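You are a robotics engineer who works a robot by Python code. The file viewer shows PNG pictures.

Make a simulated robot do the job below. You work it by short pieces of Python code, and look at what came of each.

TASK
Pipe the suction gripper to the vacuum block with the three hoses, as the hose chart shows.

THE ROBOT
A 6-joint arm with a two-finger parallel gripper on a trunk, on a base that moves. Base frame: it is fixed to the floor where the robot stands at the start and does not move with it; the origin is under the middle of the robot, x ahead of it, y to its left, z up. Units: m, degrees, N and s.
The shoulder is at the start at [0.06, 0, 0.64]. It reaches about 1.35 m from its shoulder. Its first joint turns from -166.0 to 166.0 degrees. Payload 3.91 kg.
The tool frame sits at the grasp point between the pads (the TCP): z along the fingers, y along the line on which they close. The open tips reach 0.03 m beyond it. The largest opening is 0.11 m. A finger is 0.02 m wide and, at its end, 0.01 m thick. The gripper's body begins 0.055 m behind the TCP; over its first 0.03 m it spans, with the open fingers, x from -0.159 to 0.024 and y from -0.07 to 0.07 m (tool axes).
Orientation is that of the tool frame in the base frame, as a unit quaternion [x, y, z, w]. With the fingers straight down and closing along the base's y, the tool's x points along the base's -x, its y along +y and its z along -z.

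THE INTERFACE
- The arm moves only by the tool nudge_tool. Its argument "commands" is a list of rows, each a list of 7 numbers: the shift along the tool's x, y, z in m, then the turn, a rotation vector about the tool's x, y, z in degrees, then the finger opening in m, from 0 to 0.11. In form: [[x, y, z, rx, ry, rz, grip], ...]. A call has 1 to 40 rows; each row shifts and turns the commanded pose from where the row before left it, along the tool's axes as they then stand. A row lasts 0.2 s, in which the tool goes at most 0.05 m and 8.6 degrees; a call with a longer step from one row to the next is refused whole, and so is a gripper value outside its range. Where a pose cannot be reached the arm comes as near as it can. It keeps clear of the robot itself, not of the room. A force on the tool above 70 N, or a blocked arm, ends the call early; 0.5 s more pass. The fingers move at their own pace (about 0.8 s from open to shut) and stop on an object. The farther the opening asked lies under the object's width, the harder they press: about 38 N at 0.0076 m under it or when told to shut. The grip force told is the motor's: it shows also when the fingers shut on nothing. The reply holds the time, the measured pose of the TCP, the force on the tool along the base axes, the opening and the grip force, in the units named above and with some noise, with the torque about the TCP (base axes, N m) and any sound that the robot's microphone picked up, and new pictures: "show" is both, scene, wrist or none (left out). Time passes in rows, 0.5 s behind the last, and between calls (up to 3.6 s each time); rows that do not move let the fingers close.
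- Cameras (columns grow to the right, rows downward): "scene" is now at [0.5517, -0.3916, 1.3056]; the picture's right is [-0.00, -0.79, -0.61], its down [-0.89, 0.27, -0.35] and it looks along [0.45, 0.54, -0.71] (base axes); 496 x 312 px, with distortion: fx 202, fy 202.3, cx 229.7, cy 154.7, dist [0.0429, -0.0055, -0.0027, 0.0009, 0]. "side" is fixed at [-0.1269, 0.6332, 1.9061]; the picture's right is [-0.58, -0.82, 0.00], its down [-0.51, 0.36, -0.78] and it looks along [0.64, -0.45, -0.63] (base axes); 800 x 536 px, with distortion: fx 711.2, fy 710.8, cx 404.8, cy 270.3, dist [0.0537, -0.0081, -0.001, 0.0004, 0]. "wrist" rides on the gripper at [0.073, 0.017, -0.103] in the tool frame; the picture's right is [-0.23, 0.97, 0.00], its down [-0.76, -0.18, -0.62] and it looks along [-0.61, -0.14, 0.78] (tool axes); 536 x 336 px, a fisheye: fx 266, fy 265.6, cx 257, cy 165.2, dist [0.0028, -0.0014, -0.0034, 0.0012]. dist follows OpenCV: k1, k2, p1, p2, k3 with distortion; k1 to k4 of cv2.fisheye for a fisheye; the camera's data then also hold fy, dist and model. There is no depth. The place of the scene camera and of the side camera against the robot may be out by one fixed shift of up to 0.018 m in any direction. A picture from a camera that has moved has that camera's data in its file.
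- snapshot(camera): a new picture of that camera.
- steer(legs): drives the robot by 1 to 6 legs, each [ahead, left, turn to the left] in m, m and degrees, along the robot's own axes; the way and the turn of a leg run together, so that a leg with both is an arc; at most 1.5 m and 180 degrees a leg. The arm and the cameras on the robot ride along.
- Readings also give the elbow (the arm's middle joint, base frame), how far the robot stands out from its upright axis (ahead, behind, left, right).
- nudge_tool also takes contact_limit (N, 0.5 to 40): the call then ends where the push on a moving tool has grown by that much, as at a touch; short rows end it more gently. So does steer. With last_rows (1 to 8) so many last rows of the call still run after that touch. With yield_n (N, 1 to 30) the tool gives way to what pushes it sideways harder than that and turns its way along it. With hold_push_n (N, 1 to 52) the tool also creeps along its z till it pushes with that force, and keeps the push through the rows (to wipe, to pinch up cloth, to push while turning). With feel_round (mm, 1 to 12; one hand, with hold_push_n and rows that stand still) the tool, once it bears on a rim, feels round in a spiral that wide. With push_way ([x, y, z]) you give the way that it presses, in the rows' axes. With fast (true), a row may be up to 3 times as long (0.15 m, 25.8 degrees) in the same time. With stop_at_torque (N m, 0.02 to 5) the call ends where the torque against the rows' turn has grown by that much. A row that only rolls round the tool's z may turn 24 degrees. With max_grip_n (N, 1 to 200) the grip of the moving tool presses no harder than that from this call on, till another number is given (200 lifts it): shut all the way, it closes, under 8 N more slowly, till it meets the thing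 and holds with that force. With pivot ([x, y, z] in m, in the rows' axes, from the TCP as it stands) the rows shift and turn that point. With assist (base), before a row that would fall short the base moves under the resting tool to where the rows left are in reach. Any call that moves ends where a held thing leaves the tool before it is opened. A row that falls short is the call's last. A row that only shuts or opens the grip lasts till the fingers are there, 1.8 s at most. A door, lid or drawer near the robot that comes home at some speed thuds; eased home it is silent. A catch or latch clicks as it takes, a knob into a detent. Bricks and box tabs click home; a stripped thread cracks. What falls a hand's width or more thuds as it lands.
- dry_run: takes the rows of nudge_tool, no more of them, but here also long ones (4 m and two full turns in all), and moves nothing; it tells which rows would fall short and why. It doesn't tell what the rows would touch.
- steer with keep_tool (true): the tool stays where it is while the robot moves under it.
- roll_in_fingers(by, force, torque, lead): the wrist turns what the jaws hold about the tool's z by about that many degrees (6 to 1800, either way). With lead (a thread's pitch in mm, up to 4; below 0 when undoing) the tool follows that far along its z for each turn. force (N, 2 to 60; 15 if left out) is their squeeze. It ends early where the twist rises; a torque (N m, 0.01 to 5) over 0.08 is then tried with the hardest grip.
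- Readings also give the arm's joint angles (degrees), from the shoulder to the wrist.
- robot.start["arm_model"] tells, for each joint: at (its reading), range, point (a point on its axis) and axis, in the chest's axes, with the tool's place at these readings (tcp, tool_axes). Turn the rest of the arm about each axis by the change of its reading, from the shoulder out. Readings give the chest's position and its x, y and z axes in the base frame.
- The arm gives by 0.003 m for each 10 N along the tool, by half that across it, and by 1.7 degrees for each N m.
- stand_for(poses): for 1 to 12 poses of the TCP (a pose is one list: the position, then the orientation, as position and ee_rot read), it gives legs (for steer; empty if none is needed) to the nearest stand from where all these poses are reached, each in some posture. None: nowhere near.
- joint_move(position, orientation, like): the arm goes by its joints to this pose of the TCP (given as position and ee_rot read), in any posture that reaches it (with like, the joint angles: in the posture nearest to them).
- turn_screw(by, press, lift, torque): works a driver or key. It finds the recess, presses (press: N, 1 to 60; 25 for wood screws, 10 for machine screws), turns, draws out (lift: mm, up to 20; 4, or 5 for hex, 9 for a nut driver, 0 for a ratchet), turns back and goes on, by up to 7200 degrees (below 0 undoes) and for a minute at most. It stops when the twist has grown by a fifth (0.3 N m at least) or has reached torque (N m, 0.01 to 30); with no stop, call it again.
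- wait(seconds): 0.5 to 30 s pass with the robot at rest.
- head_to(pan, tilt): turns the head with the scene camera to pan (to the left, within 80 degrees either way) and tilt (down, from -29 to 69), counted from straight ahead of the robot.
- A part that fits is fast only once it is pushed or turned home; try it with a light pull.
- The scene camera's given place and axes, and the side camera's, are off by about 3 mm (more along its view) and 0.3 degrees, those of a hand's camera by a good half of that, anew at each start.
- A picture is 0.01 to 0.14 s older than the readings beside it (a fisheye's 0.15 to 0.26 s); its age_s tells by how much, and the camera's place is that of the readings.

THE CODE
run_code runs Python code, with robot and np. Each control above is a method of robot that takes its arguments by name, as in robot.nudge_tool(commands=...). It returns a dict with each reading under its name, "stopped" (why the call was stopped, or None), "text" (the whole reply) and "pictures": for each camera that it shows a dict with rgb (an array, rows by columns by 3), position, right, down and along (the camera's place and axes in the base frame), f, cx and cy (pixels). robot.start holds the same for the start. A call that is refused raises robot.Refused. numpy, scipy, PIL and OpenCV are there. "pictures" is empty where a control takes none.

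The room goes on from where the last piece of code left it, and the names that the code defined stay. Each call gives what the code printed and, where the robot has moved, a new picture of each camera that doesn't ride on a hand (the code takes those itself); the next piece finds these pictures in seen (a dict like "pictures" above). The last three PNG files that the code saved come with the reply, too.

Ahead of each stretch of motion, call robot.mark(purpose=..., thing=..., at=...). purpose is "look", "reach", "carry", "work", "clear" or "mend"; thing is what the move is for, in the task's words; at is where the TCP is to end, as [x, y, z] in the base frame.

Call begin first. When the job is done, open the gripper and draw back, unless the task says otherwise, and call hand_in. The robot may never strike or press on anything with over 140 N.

Request:
begin()

```text
The code runs in /workdir/runs/start0.
t: 0.0
position: [0.397, -0.4443, 1.2423]
ee_rot: [0.0, 1.0, 0.001, -0.001]
wrist_force: [0.3, 0.1, -0.6]
wrist_torque: [-0.03, -0.01, 0.0]
width: 0.1099
grip_force: 0.1
joint angles: [53.0, 0.3, 0.0, 71.2, 0.0, 108.5, -53.0]
elbow: [0.0913, -0.0369, 1.2323]
robot x, y, heading: [-0.0016, 0.0019, -0.1]
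stands out: [0.557, 0.305, 0.305, 0.513]
chest position: [0.0611, -0.0007, 0.6387]
chest axes: [[1.0, 0.0, -0.0021], [0.0, 1.0, 0.0016], [0.0021, -0.0016, 1.0]]
head pan, tilt: [37.4, -26.6]
at 0 s; pictures: scene, side
```

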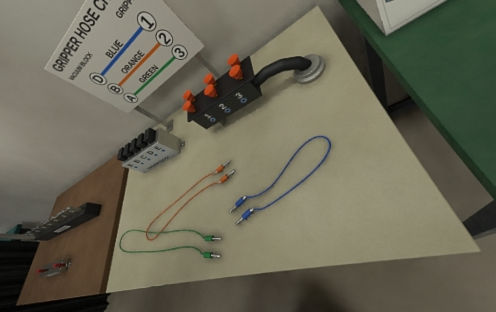

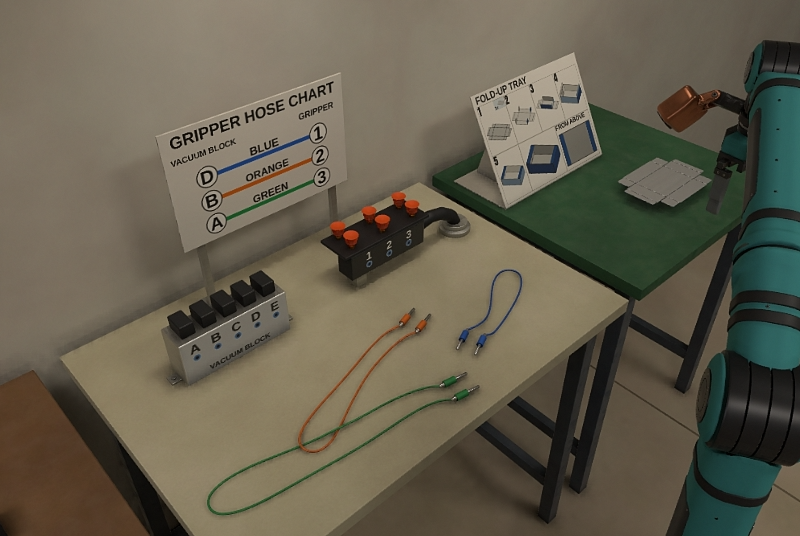

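```python
import numpy as np, cv2
from PIL import Image
s=robot.start
for k,v in s.items():
    if k!='pictures': print(k,':',v)
for c,p in s['pictures'].items():
    print(c,{k:(v if k!='rgb' else v.shape) for k,v in p.items()})
def save(p,name,box=None,sc=2):
    im=Image.fromarray(p['rgb'] if isinstance(p,dict) else p)
    if box: im=im.crop(box)
    im=im.resize((int(im.width*sc),int(im.height*sc)),Image.LANCZOS)
    im.save(name)
save(s['pictures']['side'],'a.png',(130,170,550,536),3)
save(s['pictures']['scene'],'b.png',None,3)
```

```text
stopped : None
text : t: 0.0
position: [0.397, -0.4443, 1.2423]
ee_rot: [0.0, 1.0, 0.001, -0.001]
wrist_force: [0.3, 0.1, -0.6]
wrist_torque: [-0.03, -0.01, 0.0]
width: 0.1099
grip_force: 0.1
joint angles: [53.0, 0.3, 0.0, 71.2, 0.0, 108.5, -53.0]
elbow: [0.0913, -0.0369, 1.2323]
robot x, y, heading: [-0.0016, 0.0019, -0.1]
stands out: [0.557, 0.305, 0.305, 0.513]
chest position: [0.0611, -0.0007, 0.6387]
chest axes: [[1.0, 0.0, -0.0021], [0.0, 1.0, 0.0016], [0.0021, -0.0016, 1.0]]
head pan, tilt: [37.4, -26.6]
t : 0.0
position : [0.397, -0.4443, 1.2423]
ee_rot : [0.0, 1.0, 0.001, -0.001]
wrist_force : [0.3, 0.1, -0.6]
wrist_torque : [-0.03, -0.01, 0.0]
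width : 0.1099
grip_force : 0.1
joint angles : [53.0, 0.3, 0.0, 71.2, 0.0, 108.5, -53.0]
elbow : [0.0913, -0.0369, 1.2323]
robot x, y, heading : [-0.0016, 0.0019, -0.1]
stands out : [0.557, 0.305, 0.305, 0.513]
chest position : [0.0611, -0.0007, 0.6387]
chest axes : [[1.0, 0.0, -0.0021], [0.0, 1.0, 0.0016], [0.0021, -0.0016, 1.0]]
head pan, tilt : [37.4, -26.6]
arm_model : {'at': [52.96, 0.25, 0.0, 71.2, 0.03, 108.49, -52.95], 'range': [[-164.0, 164.0], [-84.0, 118.0], [0.0, 0.0], [2.0, 147.0], [-164.0, 164.0], [-115.0, 115.0], [-172.0, 172.0]], 'point': [[-0.001, 0.0008, -0.1493], [-0.0014, 0.001, 0.0007], [-0.0013, 0.0007, 0.1785], [0.0268, -0.0371, 0.5934], [0.1177, -0.1577, 0.6933], [0.33, -0.4391, 0.8126], [0.3302, -0.4392, 0.7426]], 'axis': [[0.0021, -0.0016, -1.0], [0.7982, 0.6024, 0.0008], [0.0, 0.0, 0.0], [0.7982, 0.6024, 0.0008], [0.5704, -0.7563, 0.3205], [0.7981, 0.6025, 0.0012], [0.0032, -0.0021, -1.0]], 'slides': [False, False, False, False, False, False, False], 'tcp': [0.3306, -0.4395, 0.6076], 'tool_axes': [[-1.0, 0.0, -0.0032], [0.0, 1.0, -0.0021], [0.0032, -0.0021, -1.0]]}
scene {'position': array([ 0.5517, -0.3916,  1.3056]), 'right': array([-6.000e-04, -7.934e-01, -6.087e-01]), 'down': array([-0.8942,  0.2729, -0.3548]), 'along': array([ 0.4476,  0.5441, -0.7097]), 'f': 202.0, 'cx': 229.7, 'cy': 154.7, 'fy': 202.3, 'dist': array([ 0.0429, -0.0055, -0.0027,  0.0009,  0.    ]), 'model': 'radial', 'age_s': 0.11, 'rgb': (312, 496, 3)}
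wrist {'position': array([ 0.3237, -0.4271,  1.347 ]), 'right': array([0.2271, 0.9739, 0.0018]), 'down': array([ 0.7629, -0.179 ,  0.6212]), 'along': array([ 0.6053, -0.1397, -0.7837]), 'f': 266.0, 'cx': 257.0, 'cy': 165.2, 'fy': 265.6, 'dist': array([ 0.0028, -0.0014, -0.0034,  0.0012]), 'model': 'fisheye', 'age_s': 0.179, 'rgb': (336, 536, 3)}
side {'position': array([-0.1269,  0.6332,  1.9061]), 'right': array([-0.578, -0.816,  0.   ]), 'down': array([-0.5102,  0.3614, -0.7804]), 'along': array([ 0.6369, -0.4511, -0.6252]), 'f': 711.2, 'cx': 404.8, 'cy': 270.3, 'fy': 710.8, 'dist': array([ 0.0537, -0.0081, -0.001 ,  0.0004,  0.    ]), 'model': 'radial', 'age_s': 0.105, 'rgb': (536, 800, 3)}
at 0 s; pictures: a.png, b.png
```

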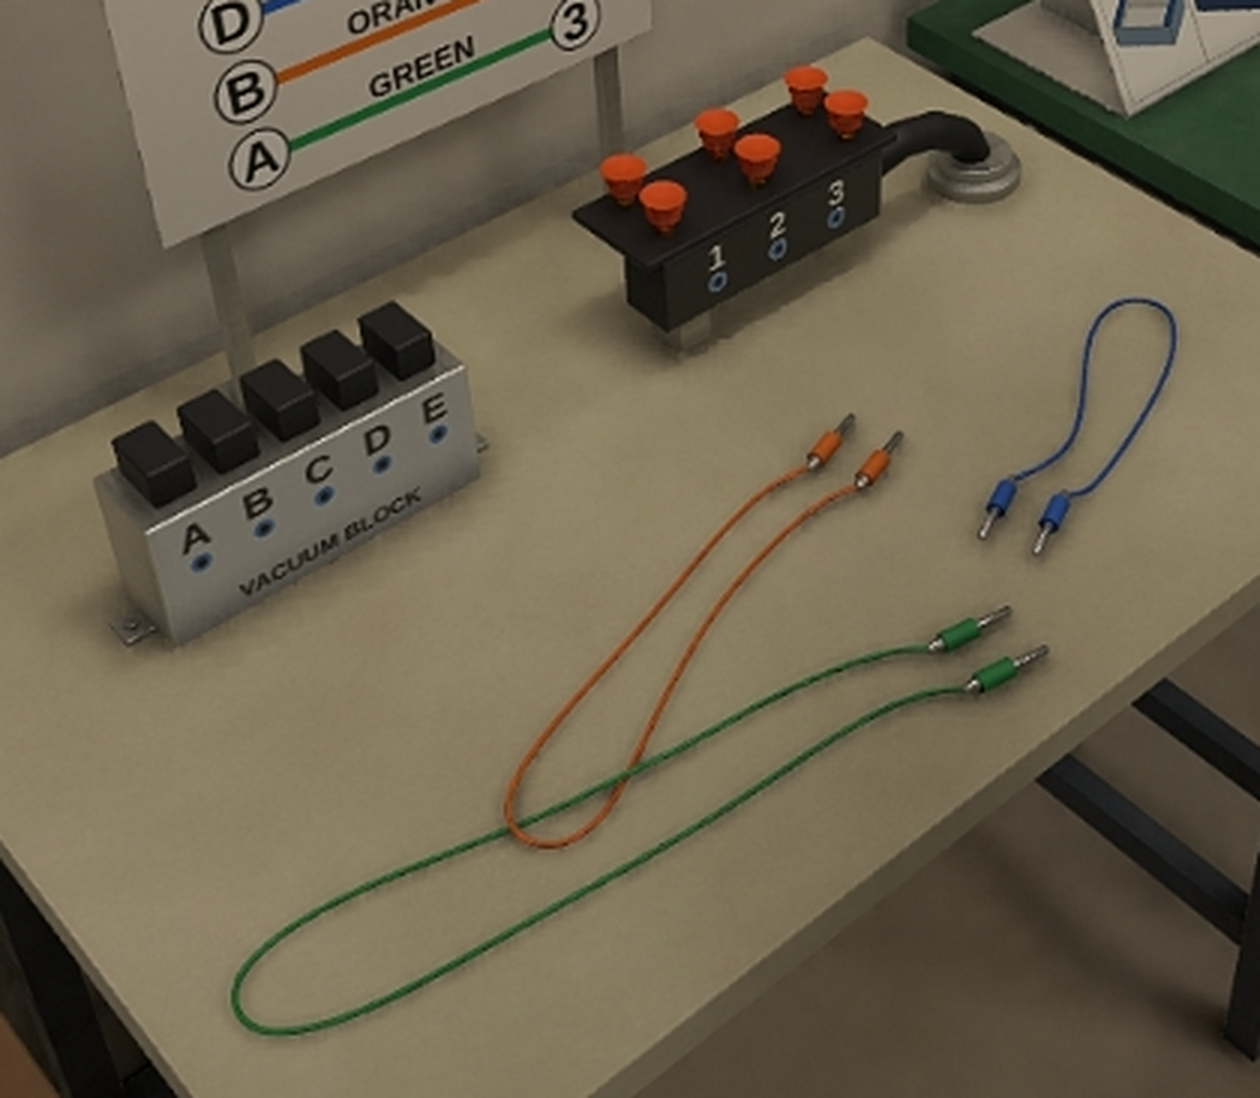

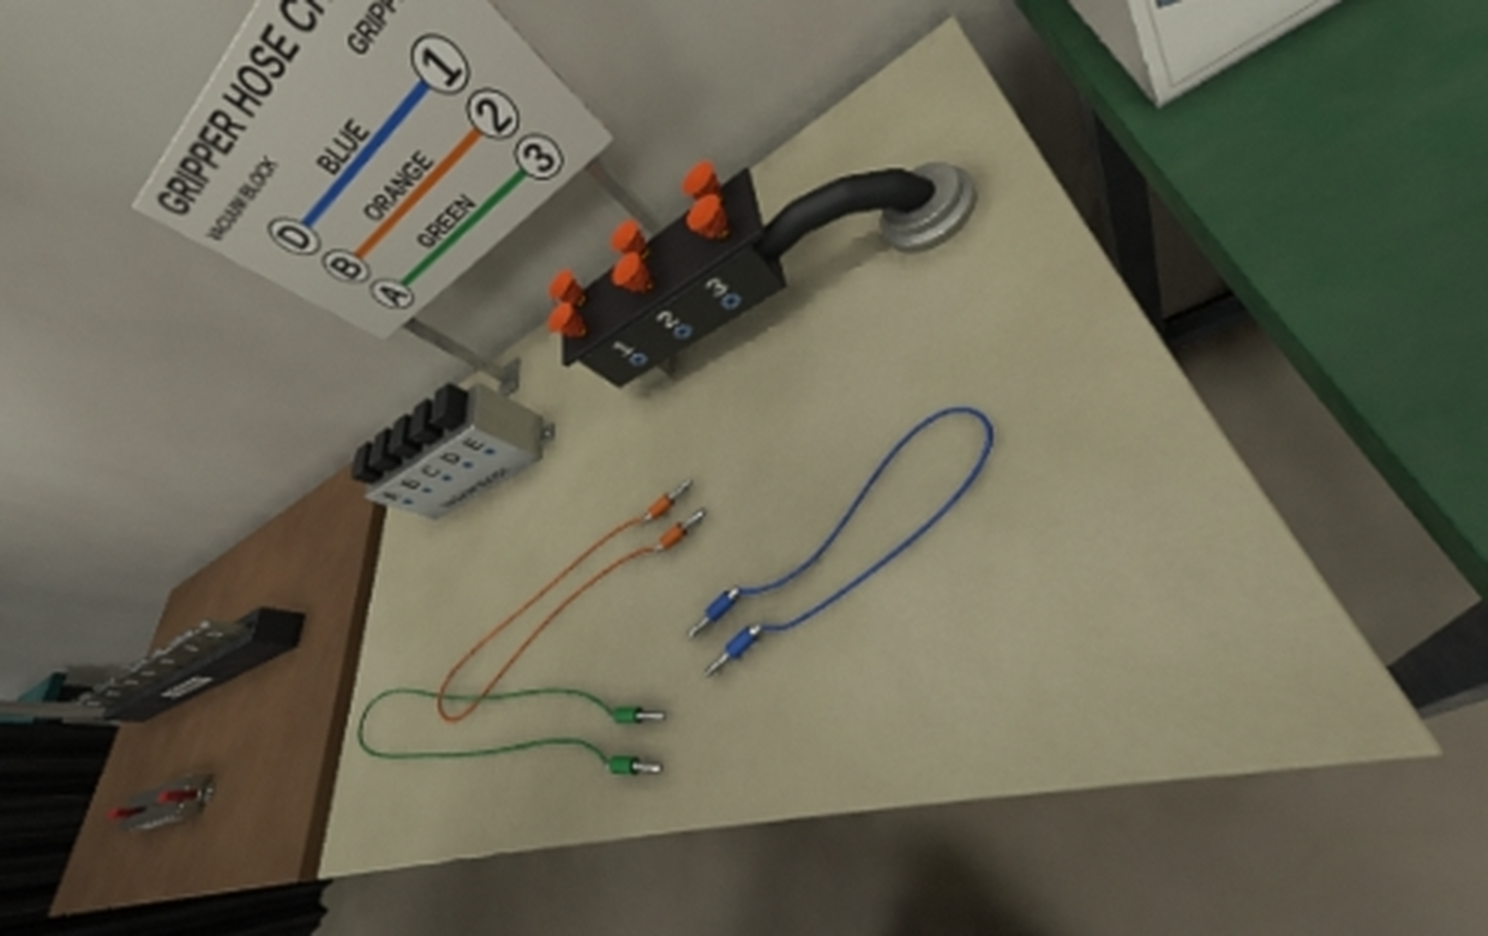

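```python
from scipy.spatial.transform import Rotation as Rot
from scipy.optimize import least_squares
def Kmat(p): return np.array([[p['f'],0,p['cx']],[0,p.get('fy',p['f']),p['cy']],[0,0,1.]])
def Rc(p): return np.array([p['right'],p['down'],p['along']]).T
def ray(p,uv):
    pts=np.array(uv,float).reshape(-1,1,2)
    if p['model']=='fisheye': n=cv2.fisheye.undistortPoints(pts,Kmat(p),np.array(p['dist'],float)[:4])
    else: n=cv2.undistortPointsIter(pts,Kmat(p),np.array(p['dist'],float),None,None,(3,50,1e-10))
    n=n.reshape(-1,2)
    d=np.c_[n,np.ones(len(n))]@Rc(p).T
    d/=np.linalg.norm(d,axis=1)[:,None]
    return d[0] if len(d)==1 else d
def proj(p,X):
    X=np.array(X,float).reshape(-1,3)
    c=(X-p['position'])@Rc(p)
    if p['model']=='fisheye': uv=cv2.fisheye.projectPoints(c.reshape(-1,1,3),np.zeros(3),np.zeros(3),Kmat(p),np.array(p['dist'],float)[:4])[0]
    else: uv=cv2.projectPoints(c.reshape(-1,1,3),np.zeros(3),np.zeros(3),Kmat(p),np.array(p['dist'],float))[0]
    uv=uv.reshape(-1,2)
    return uv[0] if len(uv)==1 else uv
def tri(obs):
    A=np.zeros((3,3));b=np.zeros(3)
    for p,uv in obs:
        d=ray(p,uv);M=np.eye(3)-np.outer(d,d);A+=M;b+=M@p['position']
    X=np.linalg.solve(A,b)
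    return X,[float(np.linalg.norm(np.cross(X-p['position'],ray(p,uv)))) for p,uv in obs]
def onz(p,uv,z):
    d=ray(p,uv);return p['position']+d*((z-p['position'][2])/d[2])
np.set_printoptions(precision=4,suppress=True,linewidth=150)
P0=s['pictures']
def zoom(p,box,sc,name=None,grid=10,pts=None):
    rgb=p['rgb'] if isinstance(p,dict) else p
    x0,y0,x1,y1=box
    im=cv2.resize(rgb[y0:y1,x0:x1],None,fx=sc,fy=sc,interpolation=cv2.INTER_CUBIC)
    im=np.ascontiguousarray(im)
    if grid:
        for x in range((x0+grid-1)//grid*grid,x1,grid):
            X=int((x-x0+.5)*sc);cv2.line(im,(X,0),(X,8),(255,255,0),1);cv2.putText(im,str(x),(X-12,20),0,0.4,(255,255,0),1)
        for y in range((y0+grid-1)//grid*grid,y1,grid):
            Y=int((y-y0+.5)*sc);cv2.line(im,(0,Y),(8,Y),(255,255,0),1);cv2.putText(im,str(y),(10,Y+4),0,0.4,(255,255,0),1)
    if pts is not None:
        for u,v in np.array(pts).reshape(-1,2):
            cv2.drawMarker(im,(int(round((u-x0+.5)*sc-.5)),int(round((v-y0+.5)*sc-.5))),(255,0,255),0,9,1)
    if name: Image.fromarray(im).save(name)
    return im
save(P0['wrist'],'a.png',None,2.5)
zoom(P0['side'],(385,295,505,415),9,'b.png')
zoom(P0['scene'],(190,150,270,270),9,'c.png')
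```

```text
at 0 s; pictures: a.png, b.png, c.png
```

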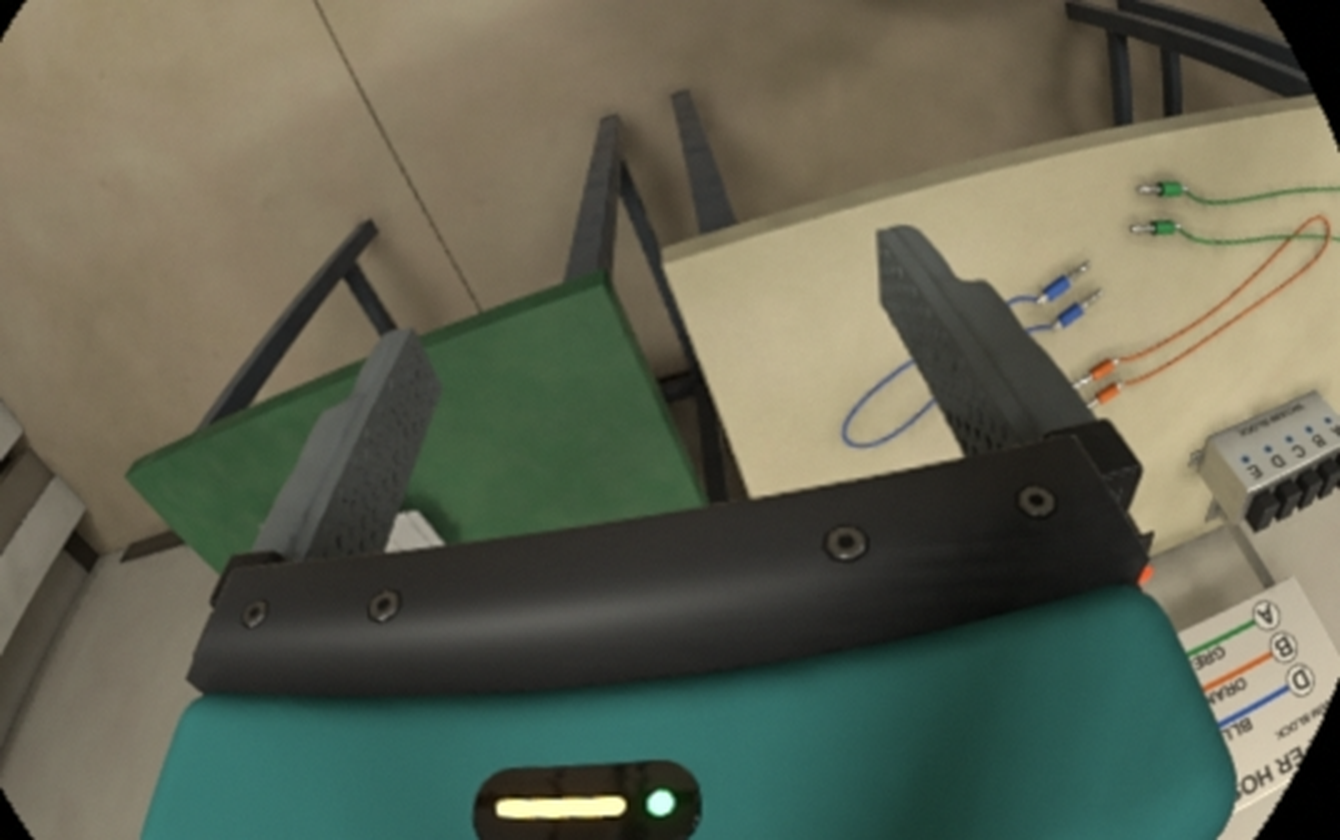

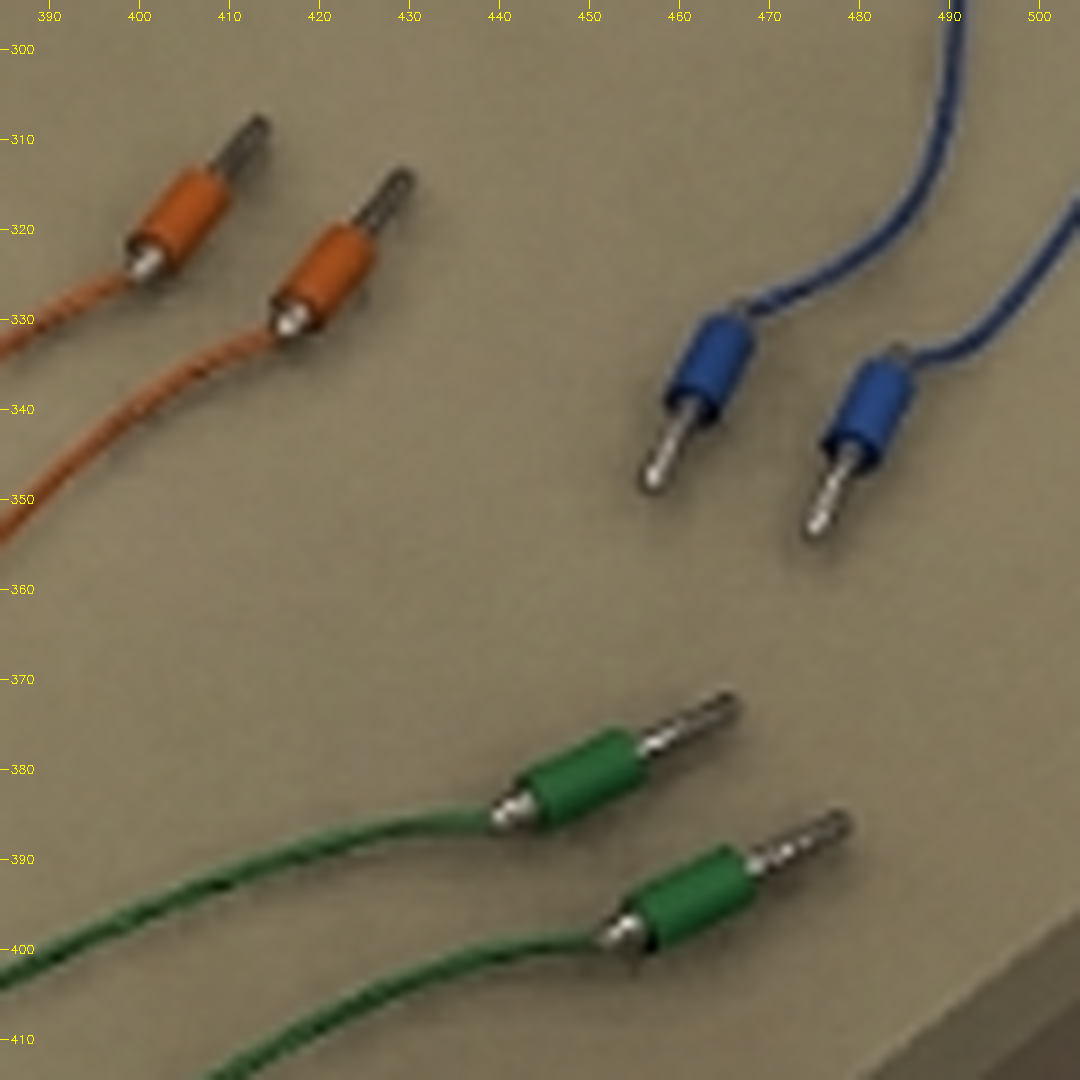

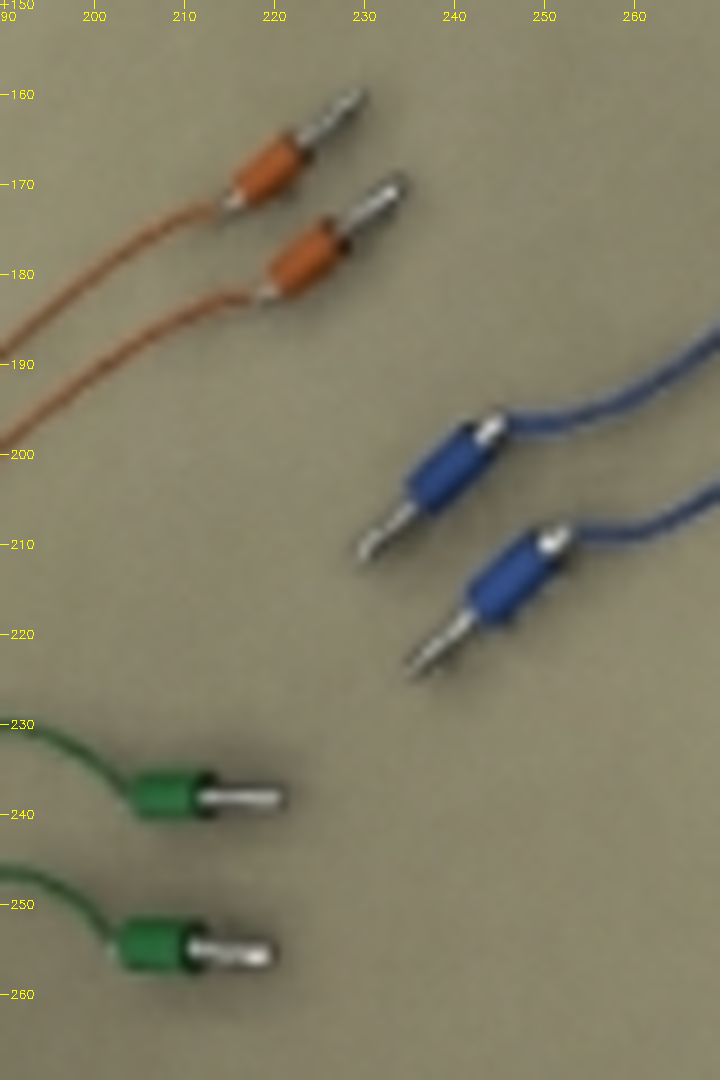

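```python
a=zoom(P0['side'],(155,260,305,395),7)
b=zoom(P0['side'],(315,185,475,295),7)
Image.fromarray(a).save('a.png');Image.fromarray(b).save('b.png')
c1=zoom(P0['scene'],(110,45,275,180),7,'c.png')
```

```text
at 0 s; pictures: a.png, b.png, c.png
```

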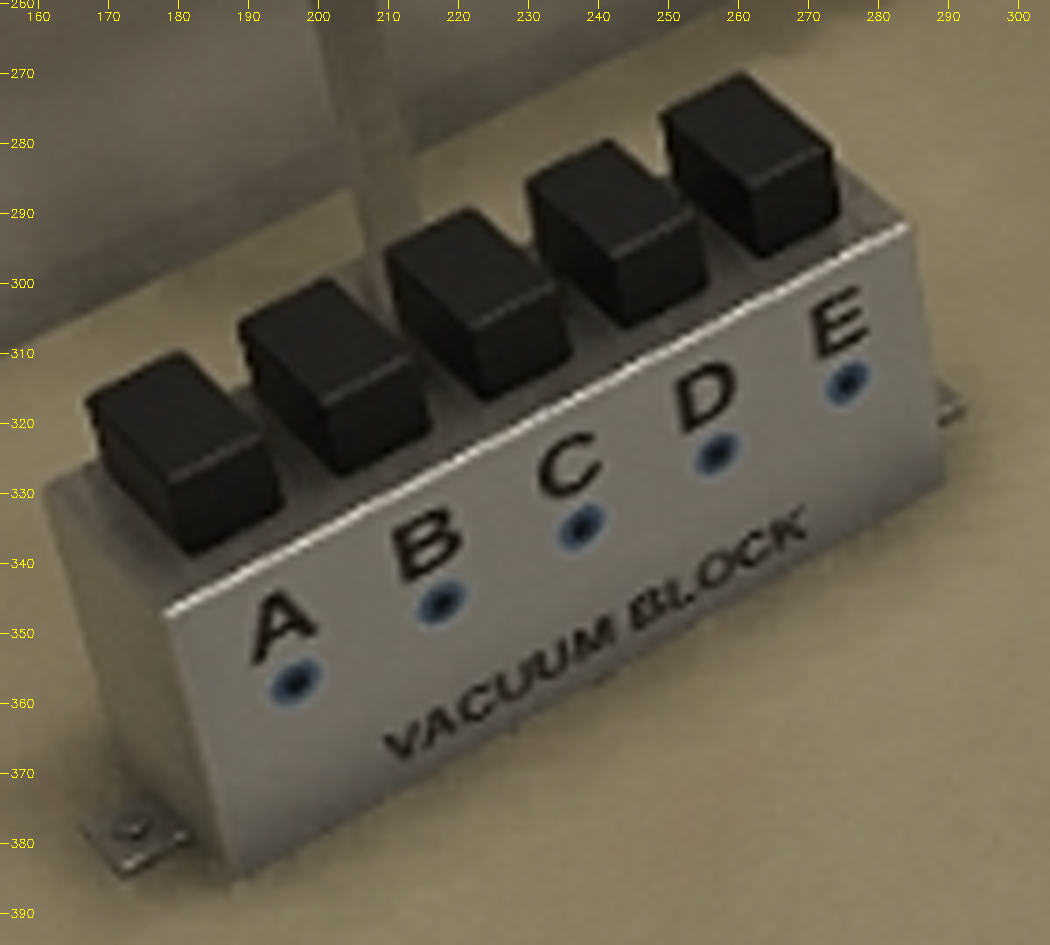

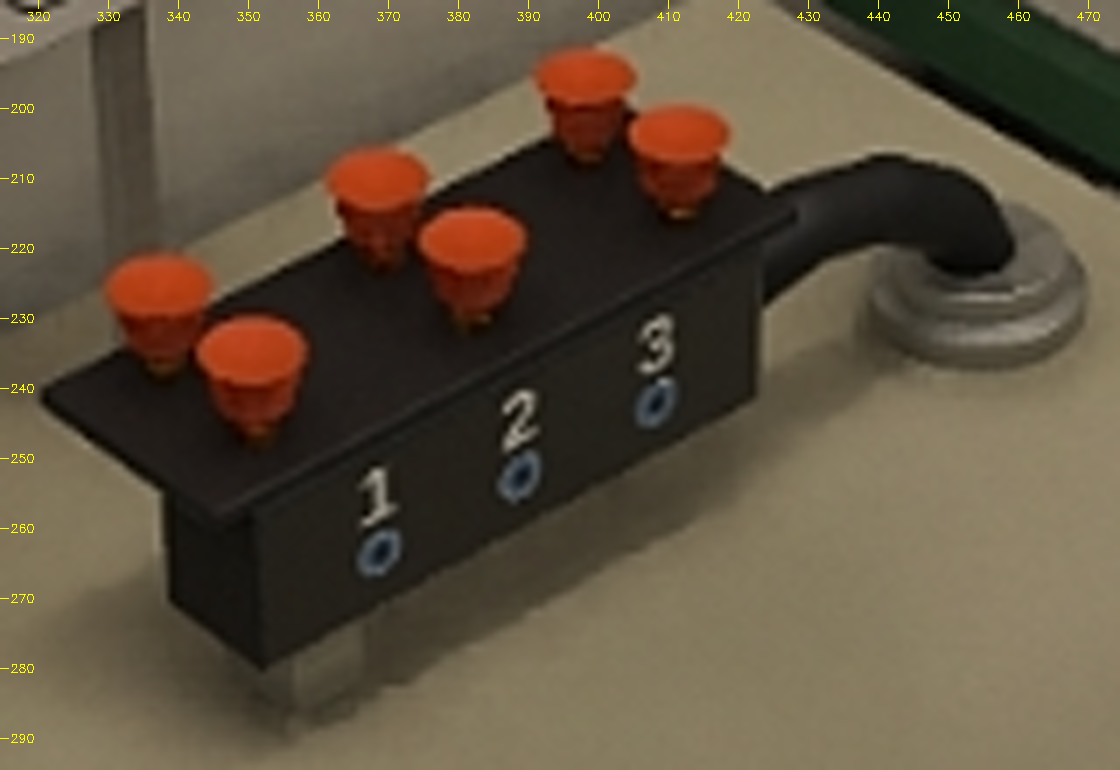

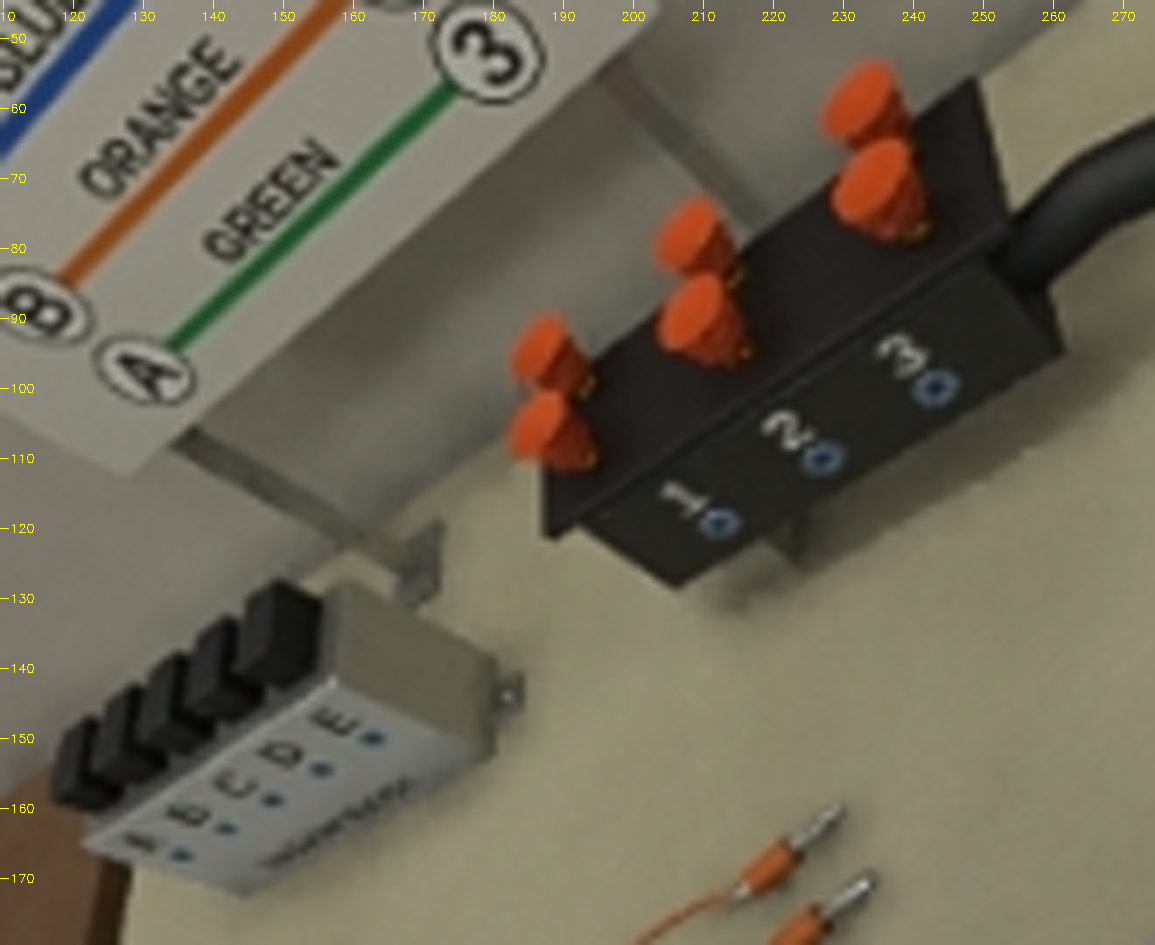

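```python
zoom(P0['wrist'],(400,55,536,220),7,'a.png')
```

```text
at 0 s; pictures: a.png
```

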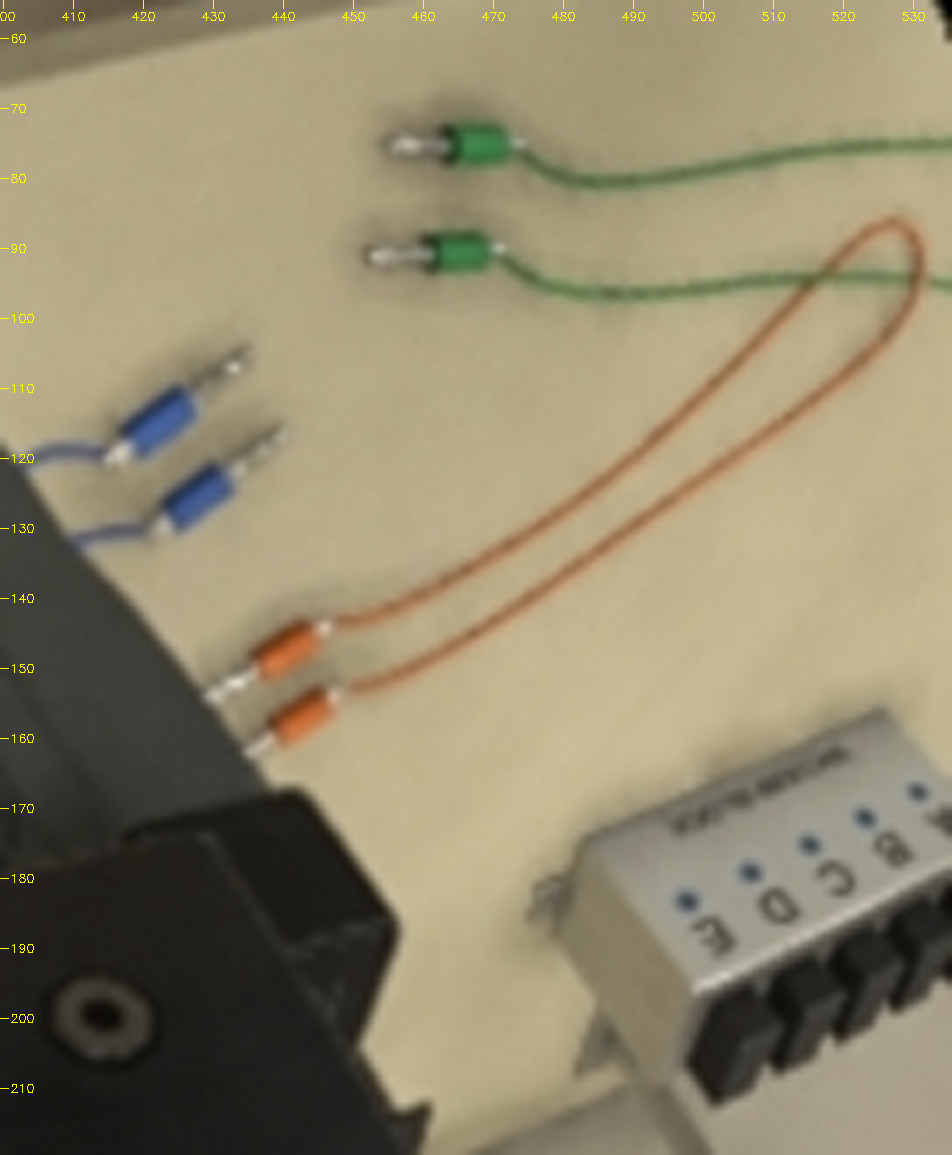

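```python
def U(box,sc,X,Y): return (box[0]+(X+.5)/sc-.5, box[1]+(Y+.5)/sc-.5)
sd1=lambda X,Y:U((155,260),7,X,Y); sd2=lambda X,Y:U((315,185),7,X,Y); sd3=lambda X,Y:U((385,295),9,X,Y)
sc1=lambda X,Y:U((110,45),7,X,Y); sc2=lambda X,Y:U((190,150),9,X,Y); w1=lambda X,Y:U((400,55),7,X,Y)
O={
'A':dict(side=sd1(295,682),scene=sc1(181,855),wrist=w1(918,792)),
'B':dict(side=sd1(441,603),scene=sc1(226,828),wrist=w1(864,818)),
'C':dict(side=sd1(581,527),scene=sc1(272,800),wrist=w1(809,845)),
'D':dict(side=sd1(717,454),scene=sc1(321,769),wrist=w1(750,872)),
'E':dict(side=sd1(848,383),scene=sc1(373,738),wrist=w1(687,901)),
'1':dict(side=sd2(379,552),scene=sc1(719,523)),
'2':dict(side=sd2(520,476),scene=sc1(822,457)),
'3':dict(side=sd2(655,403),scene=sc1(935,387)),
'o1':dict(side=sd3(180,218),scene=sc2(271,169),wrist=w1(303,716)),
'o2':dict(side=sd3(323,273),scene=sc2(308,257),wrist=w1(287,649)),
'b1':dict(side=sd3(711,367),scene=sc2(451,468),wrist=w1(197,497)),
'b2':dict(side=sd3(869,412),scene=sc2(513,580),wrist=w1(158,421)),
'g1':dict(side=sd3(582,780),scene=sc2(172,795),wrist=w1(458,252)),
'g2':dict(side=sd3(692,899),scene=sc2(161,946),wrist=w1(477,145)),
'o1t':dict(side=sd3(263,120),scene=sc2(361,93)),
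'o2t':dict(side=sd3(408,175),scene=sc2(399,184),wrist=w1(208,697)),
'b1t':dict(side=sd3(652,487),scene=sc2(361,557),wrist=w1(283,430)),
'b2t':dict(side=sd3(813,531),scene=sc2(411,671),wrist=w1(247,355)),
'g1t':dict(side=sd3(735,703),scene=sc2(281,798),wrist=w1(367,257)),
'g2t':dict(side=sd3(846,822),scene=sc2(270,957),wrist=w1(388,145)),
}
for k,o in O.items():
    X,e=tri([(P0[c],o[c]) for c in ['side','scene']])
    s=f"{k} {X} {np.round(e,4)}"
    if 'wrist' in o:
        X,e=tri([(P0[c],o[c]) for c in ['side','wrist']]); s+=f" | sw {X} {np.round(e,4)}"
        X,e=tri([(P0[c],o[c]) for c in ['scene','wrist']]); s+=f" | cw {X} {np.round(e,4)}"
    print(s)
```

```text
A [0.889  0.4014 0.9219] [0. 0.] | sw [0.8851 0.402  0.9186] [0.0052 0.0052] | cw [0.904  0.4365 0.901 ] [0.0036 0.0036]
B [0.8947 0.3566 0.9215] [0.0001 0.0001] | sw [0.8913 0.357  0.9178] [0.0052 0.0052] | cw [0.9094 0.3883 0.9011] [0.0036 0.0036]
C [0.9001 0.3121 0.9216] [0.0003 0.0003] | sw [0.8967 0.3126 0.9181] [0.0051 0.0051] | cw [0.9154 0.3427 0.9008] [0.0034 0.0034]
D [0.906  0.2672 0.9213] [0. 0.] | sw [0.9019 0.2679 0.9181] [0.0052 0.0052] | cw [0.9249 0.3016 0.8975] [0.0033 0.0033]
E [0.9115 0.2224 0.921 ] [0.0002 0.0002] | sw [0.9074 0.2232 0.9182] [0.0051 0.0051] | cw [0.9307 0.2546 0.8973] [0.0029 0.0029]
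1 [ 0.9431 -0.0259  0.9205] [0.0007 0.0007]
2 [ 0.951  -0.0857  0.9203] [0.0003 0.0003]
3 [ 0.9581 -0.1451  0.9201] [0.0005 0.0005]
o1 [ 0.7926 -0.0179  0.8694] [0.0006 0.0006] | sw [ 0.7878 -0.0167  0.8676] [0.0055 0.0055] | cw [0.8083 0.0063 0.8389] [0.0012 0.0012]
o2 [ 0.7574 -0.0345  0.8693] [0.0008 0.0008] | sw [ 0.7522 -0.0331  0.8679] [0.0056 0.0056] | cw [ 0.7705 -0.0113  0.839 ] [0.0008 0.0008]
b1 [ 0.6801 -0.0894  0.8691] [0.0006 0.0006] | sw [ 0.6755 -0.0885  0.8678] [0.005 0.005] | cw [ 0.6867 -0.0733  0.8441] [0.0007 0.0007]
b2 [ 0.6465 -0.1094  0.8696] [0.0011 0.0011] | sw [ 0.6428 -0.109   0.8676] [0.0052 0.0052] | cw [ 0.6502 -0.0967  0.8471] [0.0009 0.0009]
g1 [0.5965 0.0148 0.8697] [0. 0.] | sw [0.592  0.0151 0.8685] [0.0044 0.0044] | cw [0.5986 0.0328 0.8485] [0.0013 0.0013]
g2 [0.5564 0.0166 0.8697] [0.0001 0.0001] | sw [0.5521 0.0169 0.869 ] [0.0041 0.0041] | cw [0.5564 0.0327 0.8509] [0.001 0.001]
o1t [ 0.811  -0.0556  0.868 ] [0.0006 0.0006]
o2t [ 0.7738 -0.0717  0.8691] [0.0006 0.0006] | sw [ 0.7662 -0.0686  0.8697] [0.0058 0.0058] | cw [ 0.7917 -0.0446  0.8327] [0.0007 0.0007]
b1t [ 0.6589 -0.055   0.8673] [0.0004 0.0004] | sw [ 0.6541 -0.0538  0.8667] [0.0046 0.0046] | cw [ 0.6641 -0.038   0.8441] [0.0004 0.0004]
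b2t [ 0.625  -0.0744  0.8696] [0.0006 0.0006] | sw [ 0.622  -0.0746  0.8671] [0.0045 0.0045] | cw [ 0.6275 -0.0626  0.8503] [0.0015 0.0015]
g1t [ 0.5944 -0.027   0.8692] [0.0008 0.0008] | sw [ 0.5909 -0.0268  0.8675] [0.0047 0.0047] | cw [ 0.5955 -0.0133  0.8502] [0.0013 0.0013]
g2t [ 0.5538 -0.0244  0.8694] [0.0006 0.0006] | sw [ 0.55   -0.0241  0.8684] [0.0043 0.0043] | cw [ 0.5534 -0.0111  0.8516] [0.0009 0.0009]
at 0 s; pictures: none, as the robot has not moved
```

```python
def Tq(r): return np.array(r['position']),Rot.from_quat(r['ee_rot']).as_matrix()
p,R=Tq(robot.start)
pts=[p+R@np.array(v) for v in [(0,0.055,0.03),(0,-0.055,0.03),(0.01,0.055,0.03),(-0.01,0.055,0.03),(-0.159,0,-0.055),(-0.159,0.07,-0.055),(-0.155,0.053,-0.063),(0,0,0)]]
zoom(P0['side'],(640,30,800,230),6,'a.png',pts=proj(P0['side'],pts))
zoom(P0['side'],(280,405,360,465),12,'b.png')
zoom(P0['wrist'],(310,75,430,195),8,'c.png',pts=proj(P0['wrist'],[p+R@np.array(v) for v in [(0,0.055,0.03),(0.01,0.055,0.03),(-0.01,0.055,0.03),(0.01,0.065,0.03),(0.01,0.055,0.0),(-0.01,0.055,0.0),(0.01,0.055,-0.03)]]))
```

```text
at 0 s; pictures: a.png, b.png, c.png
```

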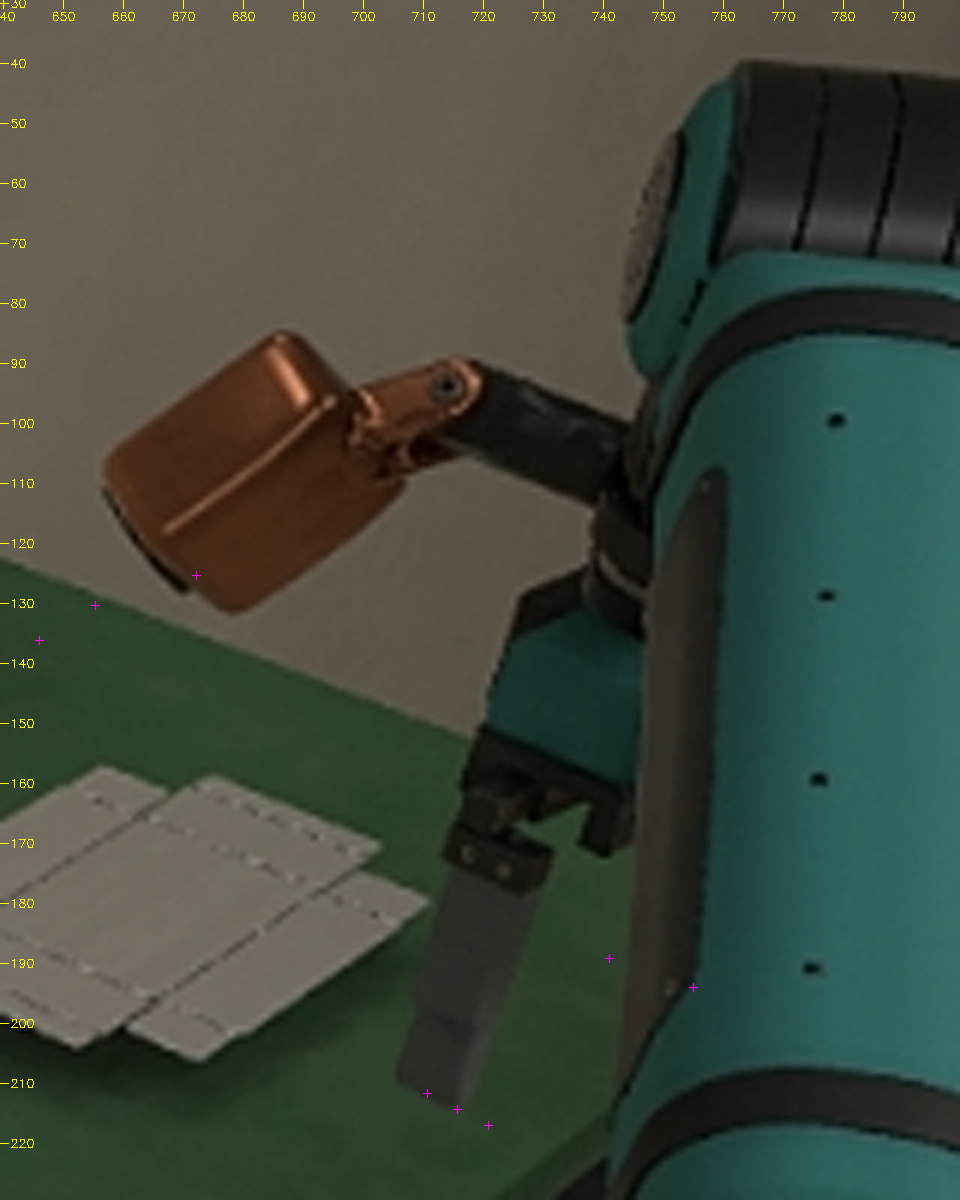

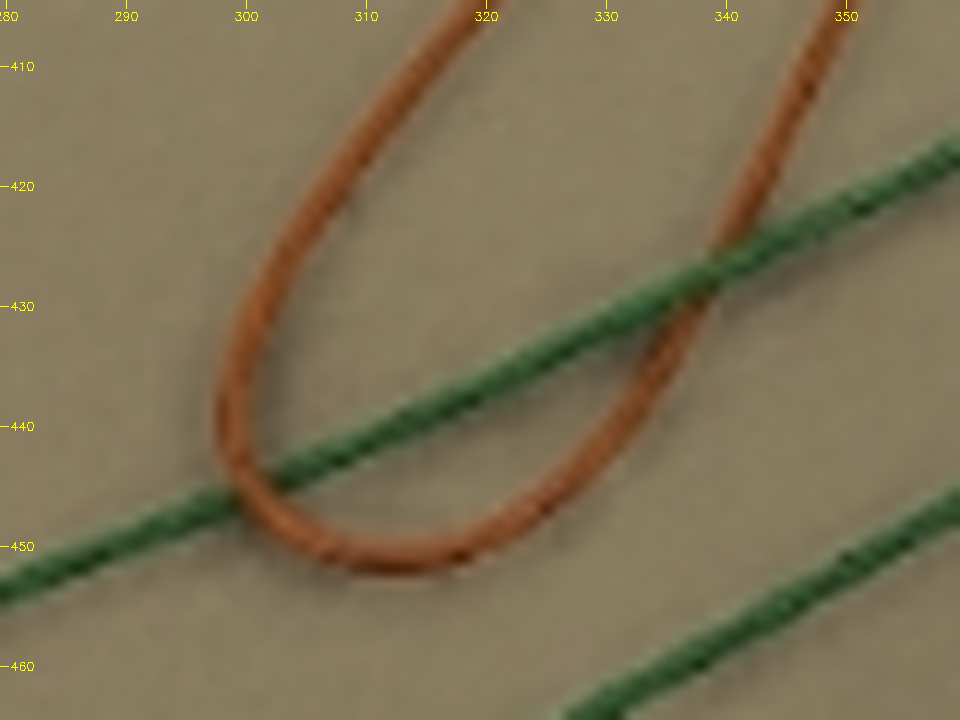

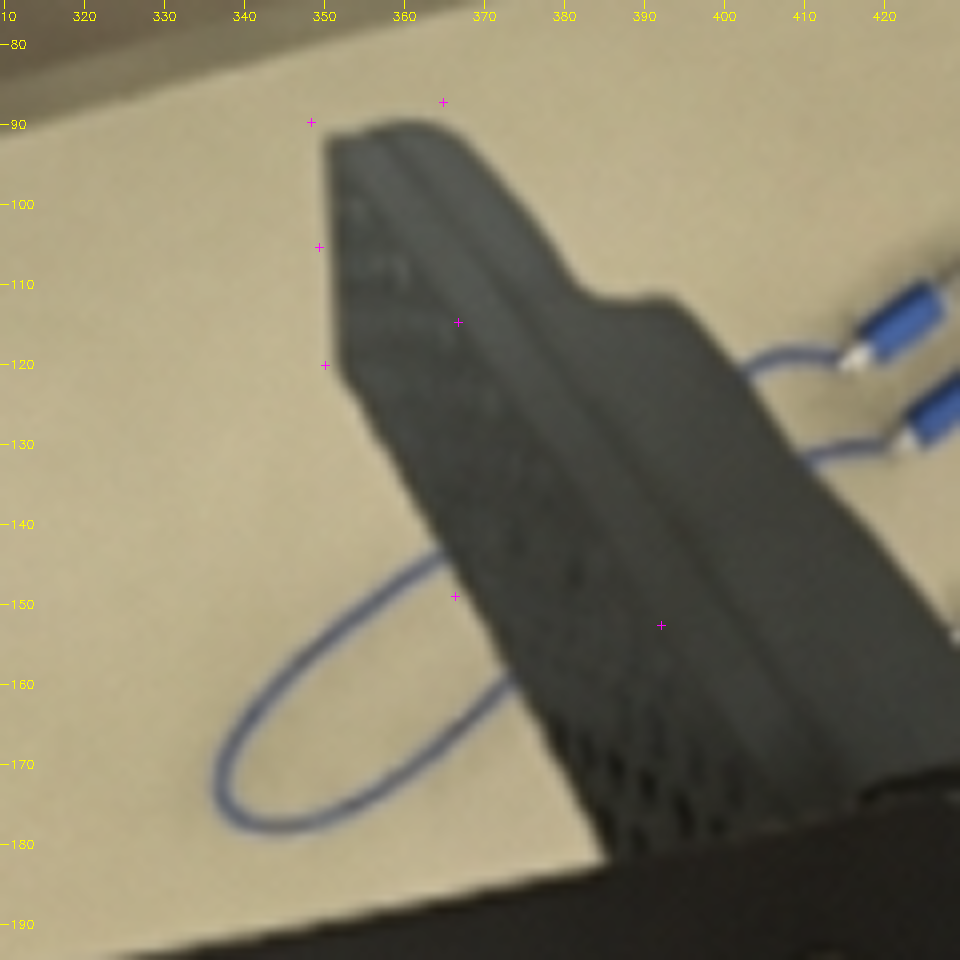

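```python
OBS=[]  # (cam, pic, name, uv, sigma)
for k,o in O.items():
    for c,uv in o.items(): OBS.append((c,P0[c],k,np.array(uv),0.7 if k.endswith('t') else 0.4))
FIX={}  # points with priors
p,R=Tq(robot.start)
za=lambda X,Y:U((640,30),6,X,Y); zc=lambda X,Y:U((310,75),8,X,Y)
FIX['f1']=(p+R@np.array([-0.01,0.064,0.029]),0.001);FIX['f2']=(p+R@np.array([0.01,0.064,0.029]),0.001)
OBS+= [('side',P0['side'],'f1',np.array(za(397,1082)),0.8),('side',P0['side'],'f2',np.array(za(457,1112)),0.8)]
FIX['f3']=(p+R@np.array([0.01,0.055,0.03]),0.0007);FIX['f4']=(p+R@np.array([-0.01,0.055,0.03]),0.0007)
OBS+= [('wrist',P0['wrist'],'f3',np.array(zc(325,135)),0.7),('wrist',P0['wrist'],'f4',np.array(zc(337,372)),0.7)]
CAMS=['side','scene','wrist']
CAL=np.zeros(21)
def corr(c,p,cal=None):
    cal=CAL if cal is None else cal
    i=3+6*CAMS.index(c); q=dict(p); R0=Rc(p)
    q['position']=np.array(p['position'])+R0@cal[i:i+3]+(cal[:3] if c!='wrist' else 0)
    R1=R0@Rot.from_rotvec(cal[i+3:i+6]).as_matrix()
    q['right'],q['down'],q['along']=R1.T
    return q
SIG=np.r_[[0.01]*3, [0.002,0.002,0.004]+[0.004]*3, [0.002,0.002,0.004]+[0.004]*3, [0.0012,0.0012,0.002]+[0.0025]*3]
PT={}
def BA(verbose=True):
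    global CAL
    names=sorted({o[2] for o in OBS})
    for n in names:
        if n not in PT:
            PT[n]=FIX[n][0] if n in FIX else tri([(corr(o[0],o[1]),o[3]) for o in OBS if o[2]==n])[0]
    groups={}
    for o in OBS: groups.setdefault(id(o[1]),[]).append(o)
    def res(x,detail=False):
        cal=x[:21];X=dict(zip(names,x[21:].reshape(-1,3)));r=[cal/SIG];det=[]
        for g in groups.values():
            q=corr(g[0][0],g[0][1],cal)
            uv=proj(q,[X[o[2]] for o in g]).reshape(-1,2)
            e=uv-np.array([o[3] for o in g])
            r.append((e/np.array([o[4] for o in g])[:,None]).ravel())
            det+=[(o[0],o[2],ee) for o,ee in zip(g,e)]
        for n in names:
            if n in FIX: r.append((X[n]-FIX[n][0])/FIX[n][1])
        return det if detail else np.concatenate(r)
    x0=np.r_[CAL,np.concatenate([PT[n] for n in names])]
    s=least_squares(res,x0,loss='soft_l1',f_scale=2,x_scale=0.001)
    CAL=s.x[:21]
    C=np.linalg.inv(s.jac.T@s.jac);sd=np.sqrt(np.diag(C))
    for i,n in enumerate(names): PT[n]=s.x[21+3*i:24+3*i]
    if verbose:
        print('cost',s.cost,'shift',CAL[:3],sd[:3])
        for j,c in enumerate(CAMS): print(c,CAL[3+6*j:6+6*j],np.degrees(CAL[6+6*j:9+6*j]))
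        for i,n in enumerate(names): print(n,PT[n],sd[21+3*i:24+3*i])
        print('big',[(c,n,np.round(e,1)) for c,n,e in res(s.x,True) if np.linalg.norm(e)>1.2])
BA()
Sd=corr('side',P0['side']);Sc=corr('scene',P0['scene'])
for n,a,b in [('vb top front right',sd1(908,226),sc1(335,680)),('vb bottom front right',sd1(945,485),sc1(490,755)),('vb top front left',sd1(168,612),sc1(85,845)),('vb bottom front left',sd1(232,880),sc1(243,892)),
  ('plate front left',sd2(222,520),sc1(550,540)),('plate front right',sd2(795,215),sc1(1012,230)),('body bottom left',sd2(262,670),sc1(677,590)),('body bottom right',sd2(755,400),sc1(1065,350)),
  ('cup fl',sd2(251,352),sc1(538,428)),('cup br',sd2(585,76),sc1(860,98)),
  ('chart bl',(184,252),sc1(128,472)),('chart br',(347,180),(204,45.5)),('chart tl',(156.5,136),(44,68.5)),('table fr',(629,300),(480,251)),('table br',(420,182.5),(317.5,5.5))]:
    X,e=tri([(Sd,a),(Sc,b)]);print(n,X,np.round(e,4))
```

```text
cost 6.866472397890115 shift [-0.0047  0.0018 -0.0035] [0.0028 0.0029 0.0031]
side [-0.0002 -0.0006  0.0002] [-0.1162  0.0844 -0.1082]
scene [0.0002 0.0008 0.0008] [-0.1264  0.0978 -0.0405]
wrist [-0.001  -0.0006 -0.0006] [-0.1401  0.0145  0.0131]
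1 [ 0.9358 -0.0247  0.9152] [0.003  0.0021 0.0026]
2 [ 0.9436 -0.0845  0.9151] [0.0031 0.002  0.0027]
3 [ 0.9506 -0.1437  0.9151] [0.0032 0.0019 0.0027]
A [0.8819 0.4023 0.9158] [0.003  0.0032 0.0029]
B [0.8879 0.3574 0.9153] [0.003  0.0031 0.0028]
C [0.8933 0.3129 0.9155] [0.0029 0.0029 0.0028]
D [0.8988 0.2681 0.9154] [0.0029 0.0028 0.0027]
E [0.9043 0.2233 0.9153] [0.0029 0.0027 0.0027]
b1 [ 0.6731 -0.0884  0.8641] [0.0018 0.0017 0.0022]
b1t [ 0.6519 -0.0538  0.8627] [0.0021 0.002  0.0026]
b2 [ 0.6399 -0.1087  0.8643] [0.0017 0.0017 0.0022]
b2t [ 0.6187 -0.074   0.8642] [0.0019 0.002  0.0025]
f1 [ 0.4066 -0.3802  1.2131] [0.0009 0.001  0.0009]
f2 [ 0.3868 -0.3802  1.2132] [0.0009 0.001  0.0009]
f3 [ 0.3873 -0.3891  1.2126] [0.0006 0.0005 0.0007]
f4 [ 0.4071 -0.3891  1.2125] [0.0006 0.0005 0.0007]
g1 [0.5896 0.0156 0.8647] [0.0017 0.0019 0.0022]
g1t [ 0.5879 -0.0263  0.864 ] [0.0019 0.002  0.0025]
g2 [0.5496 0.0175 0.8649] [0.0016 0.0019 0.0022]
g2t [ 0.5472 -0.0235  0.8646] [0.0018 0.002  0.0024]
o1 [ 0.7853 -0.0167  0.8643] [0.0023 0.002  0.0025]
o1t [ 0.8039 -0.0545  0.8629] [0.0029 0.0023 0.0032]
o2 [ 0.75   -0.0332  0.8643] [0.0021 0.0019 0.0024]
o2t [ 0.7653 -0.0696  0.865 ] [0.0026 0.0021 0.0029]
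big []
vb top front right [0.9101 0.1958 0.9588] [0.0004 0.0004]
vb bottom front right [0.9081 0.1963 0.8576] [0.001 0.001]
vb top front left [0.8809 0.4297 0.9591] [0.0002 0.0002]
vb bottom front left [0.8827 0.4321 0.8563] [0.0013 0.0013]
plate front left [0.9273 0.0367 0.9608] [0.0005 0.0005]
plate front right [ 0.9596 -0.2076  0.9596] [0.0008 0.0008]
body bottom left [0.9314 0.0233 0.8919] [0.0004 0.0004]
body bottom right [ 0.96   -0.1921  0.8909] [0.0006 0.0006]
cup fl [0.9531 0.0081 0.9968] [0.001 0.001]
cup br [ 1.023  -0.1662  0.9969] [0.0004 0.0004]
chart bl [1.0634 0.3334 1.0259] [0.0008 0.0008]
chart br [ 1.1121 -0.0825  1.0253] [0.0011 0.0011]
chart tl [1.0621 0.332  1.2844] [0.0012 0.0012]
table fr [ 0.5564 -0.4643  0.8571] [0.0007 0.0007]
table br [ 1.224  -0.3796  0.8545] [0.0001 0.0001]
at 0 s; pictures: none, as the robot has not moved
```

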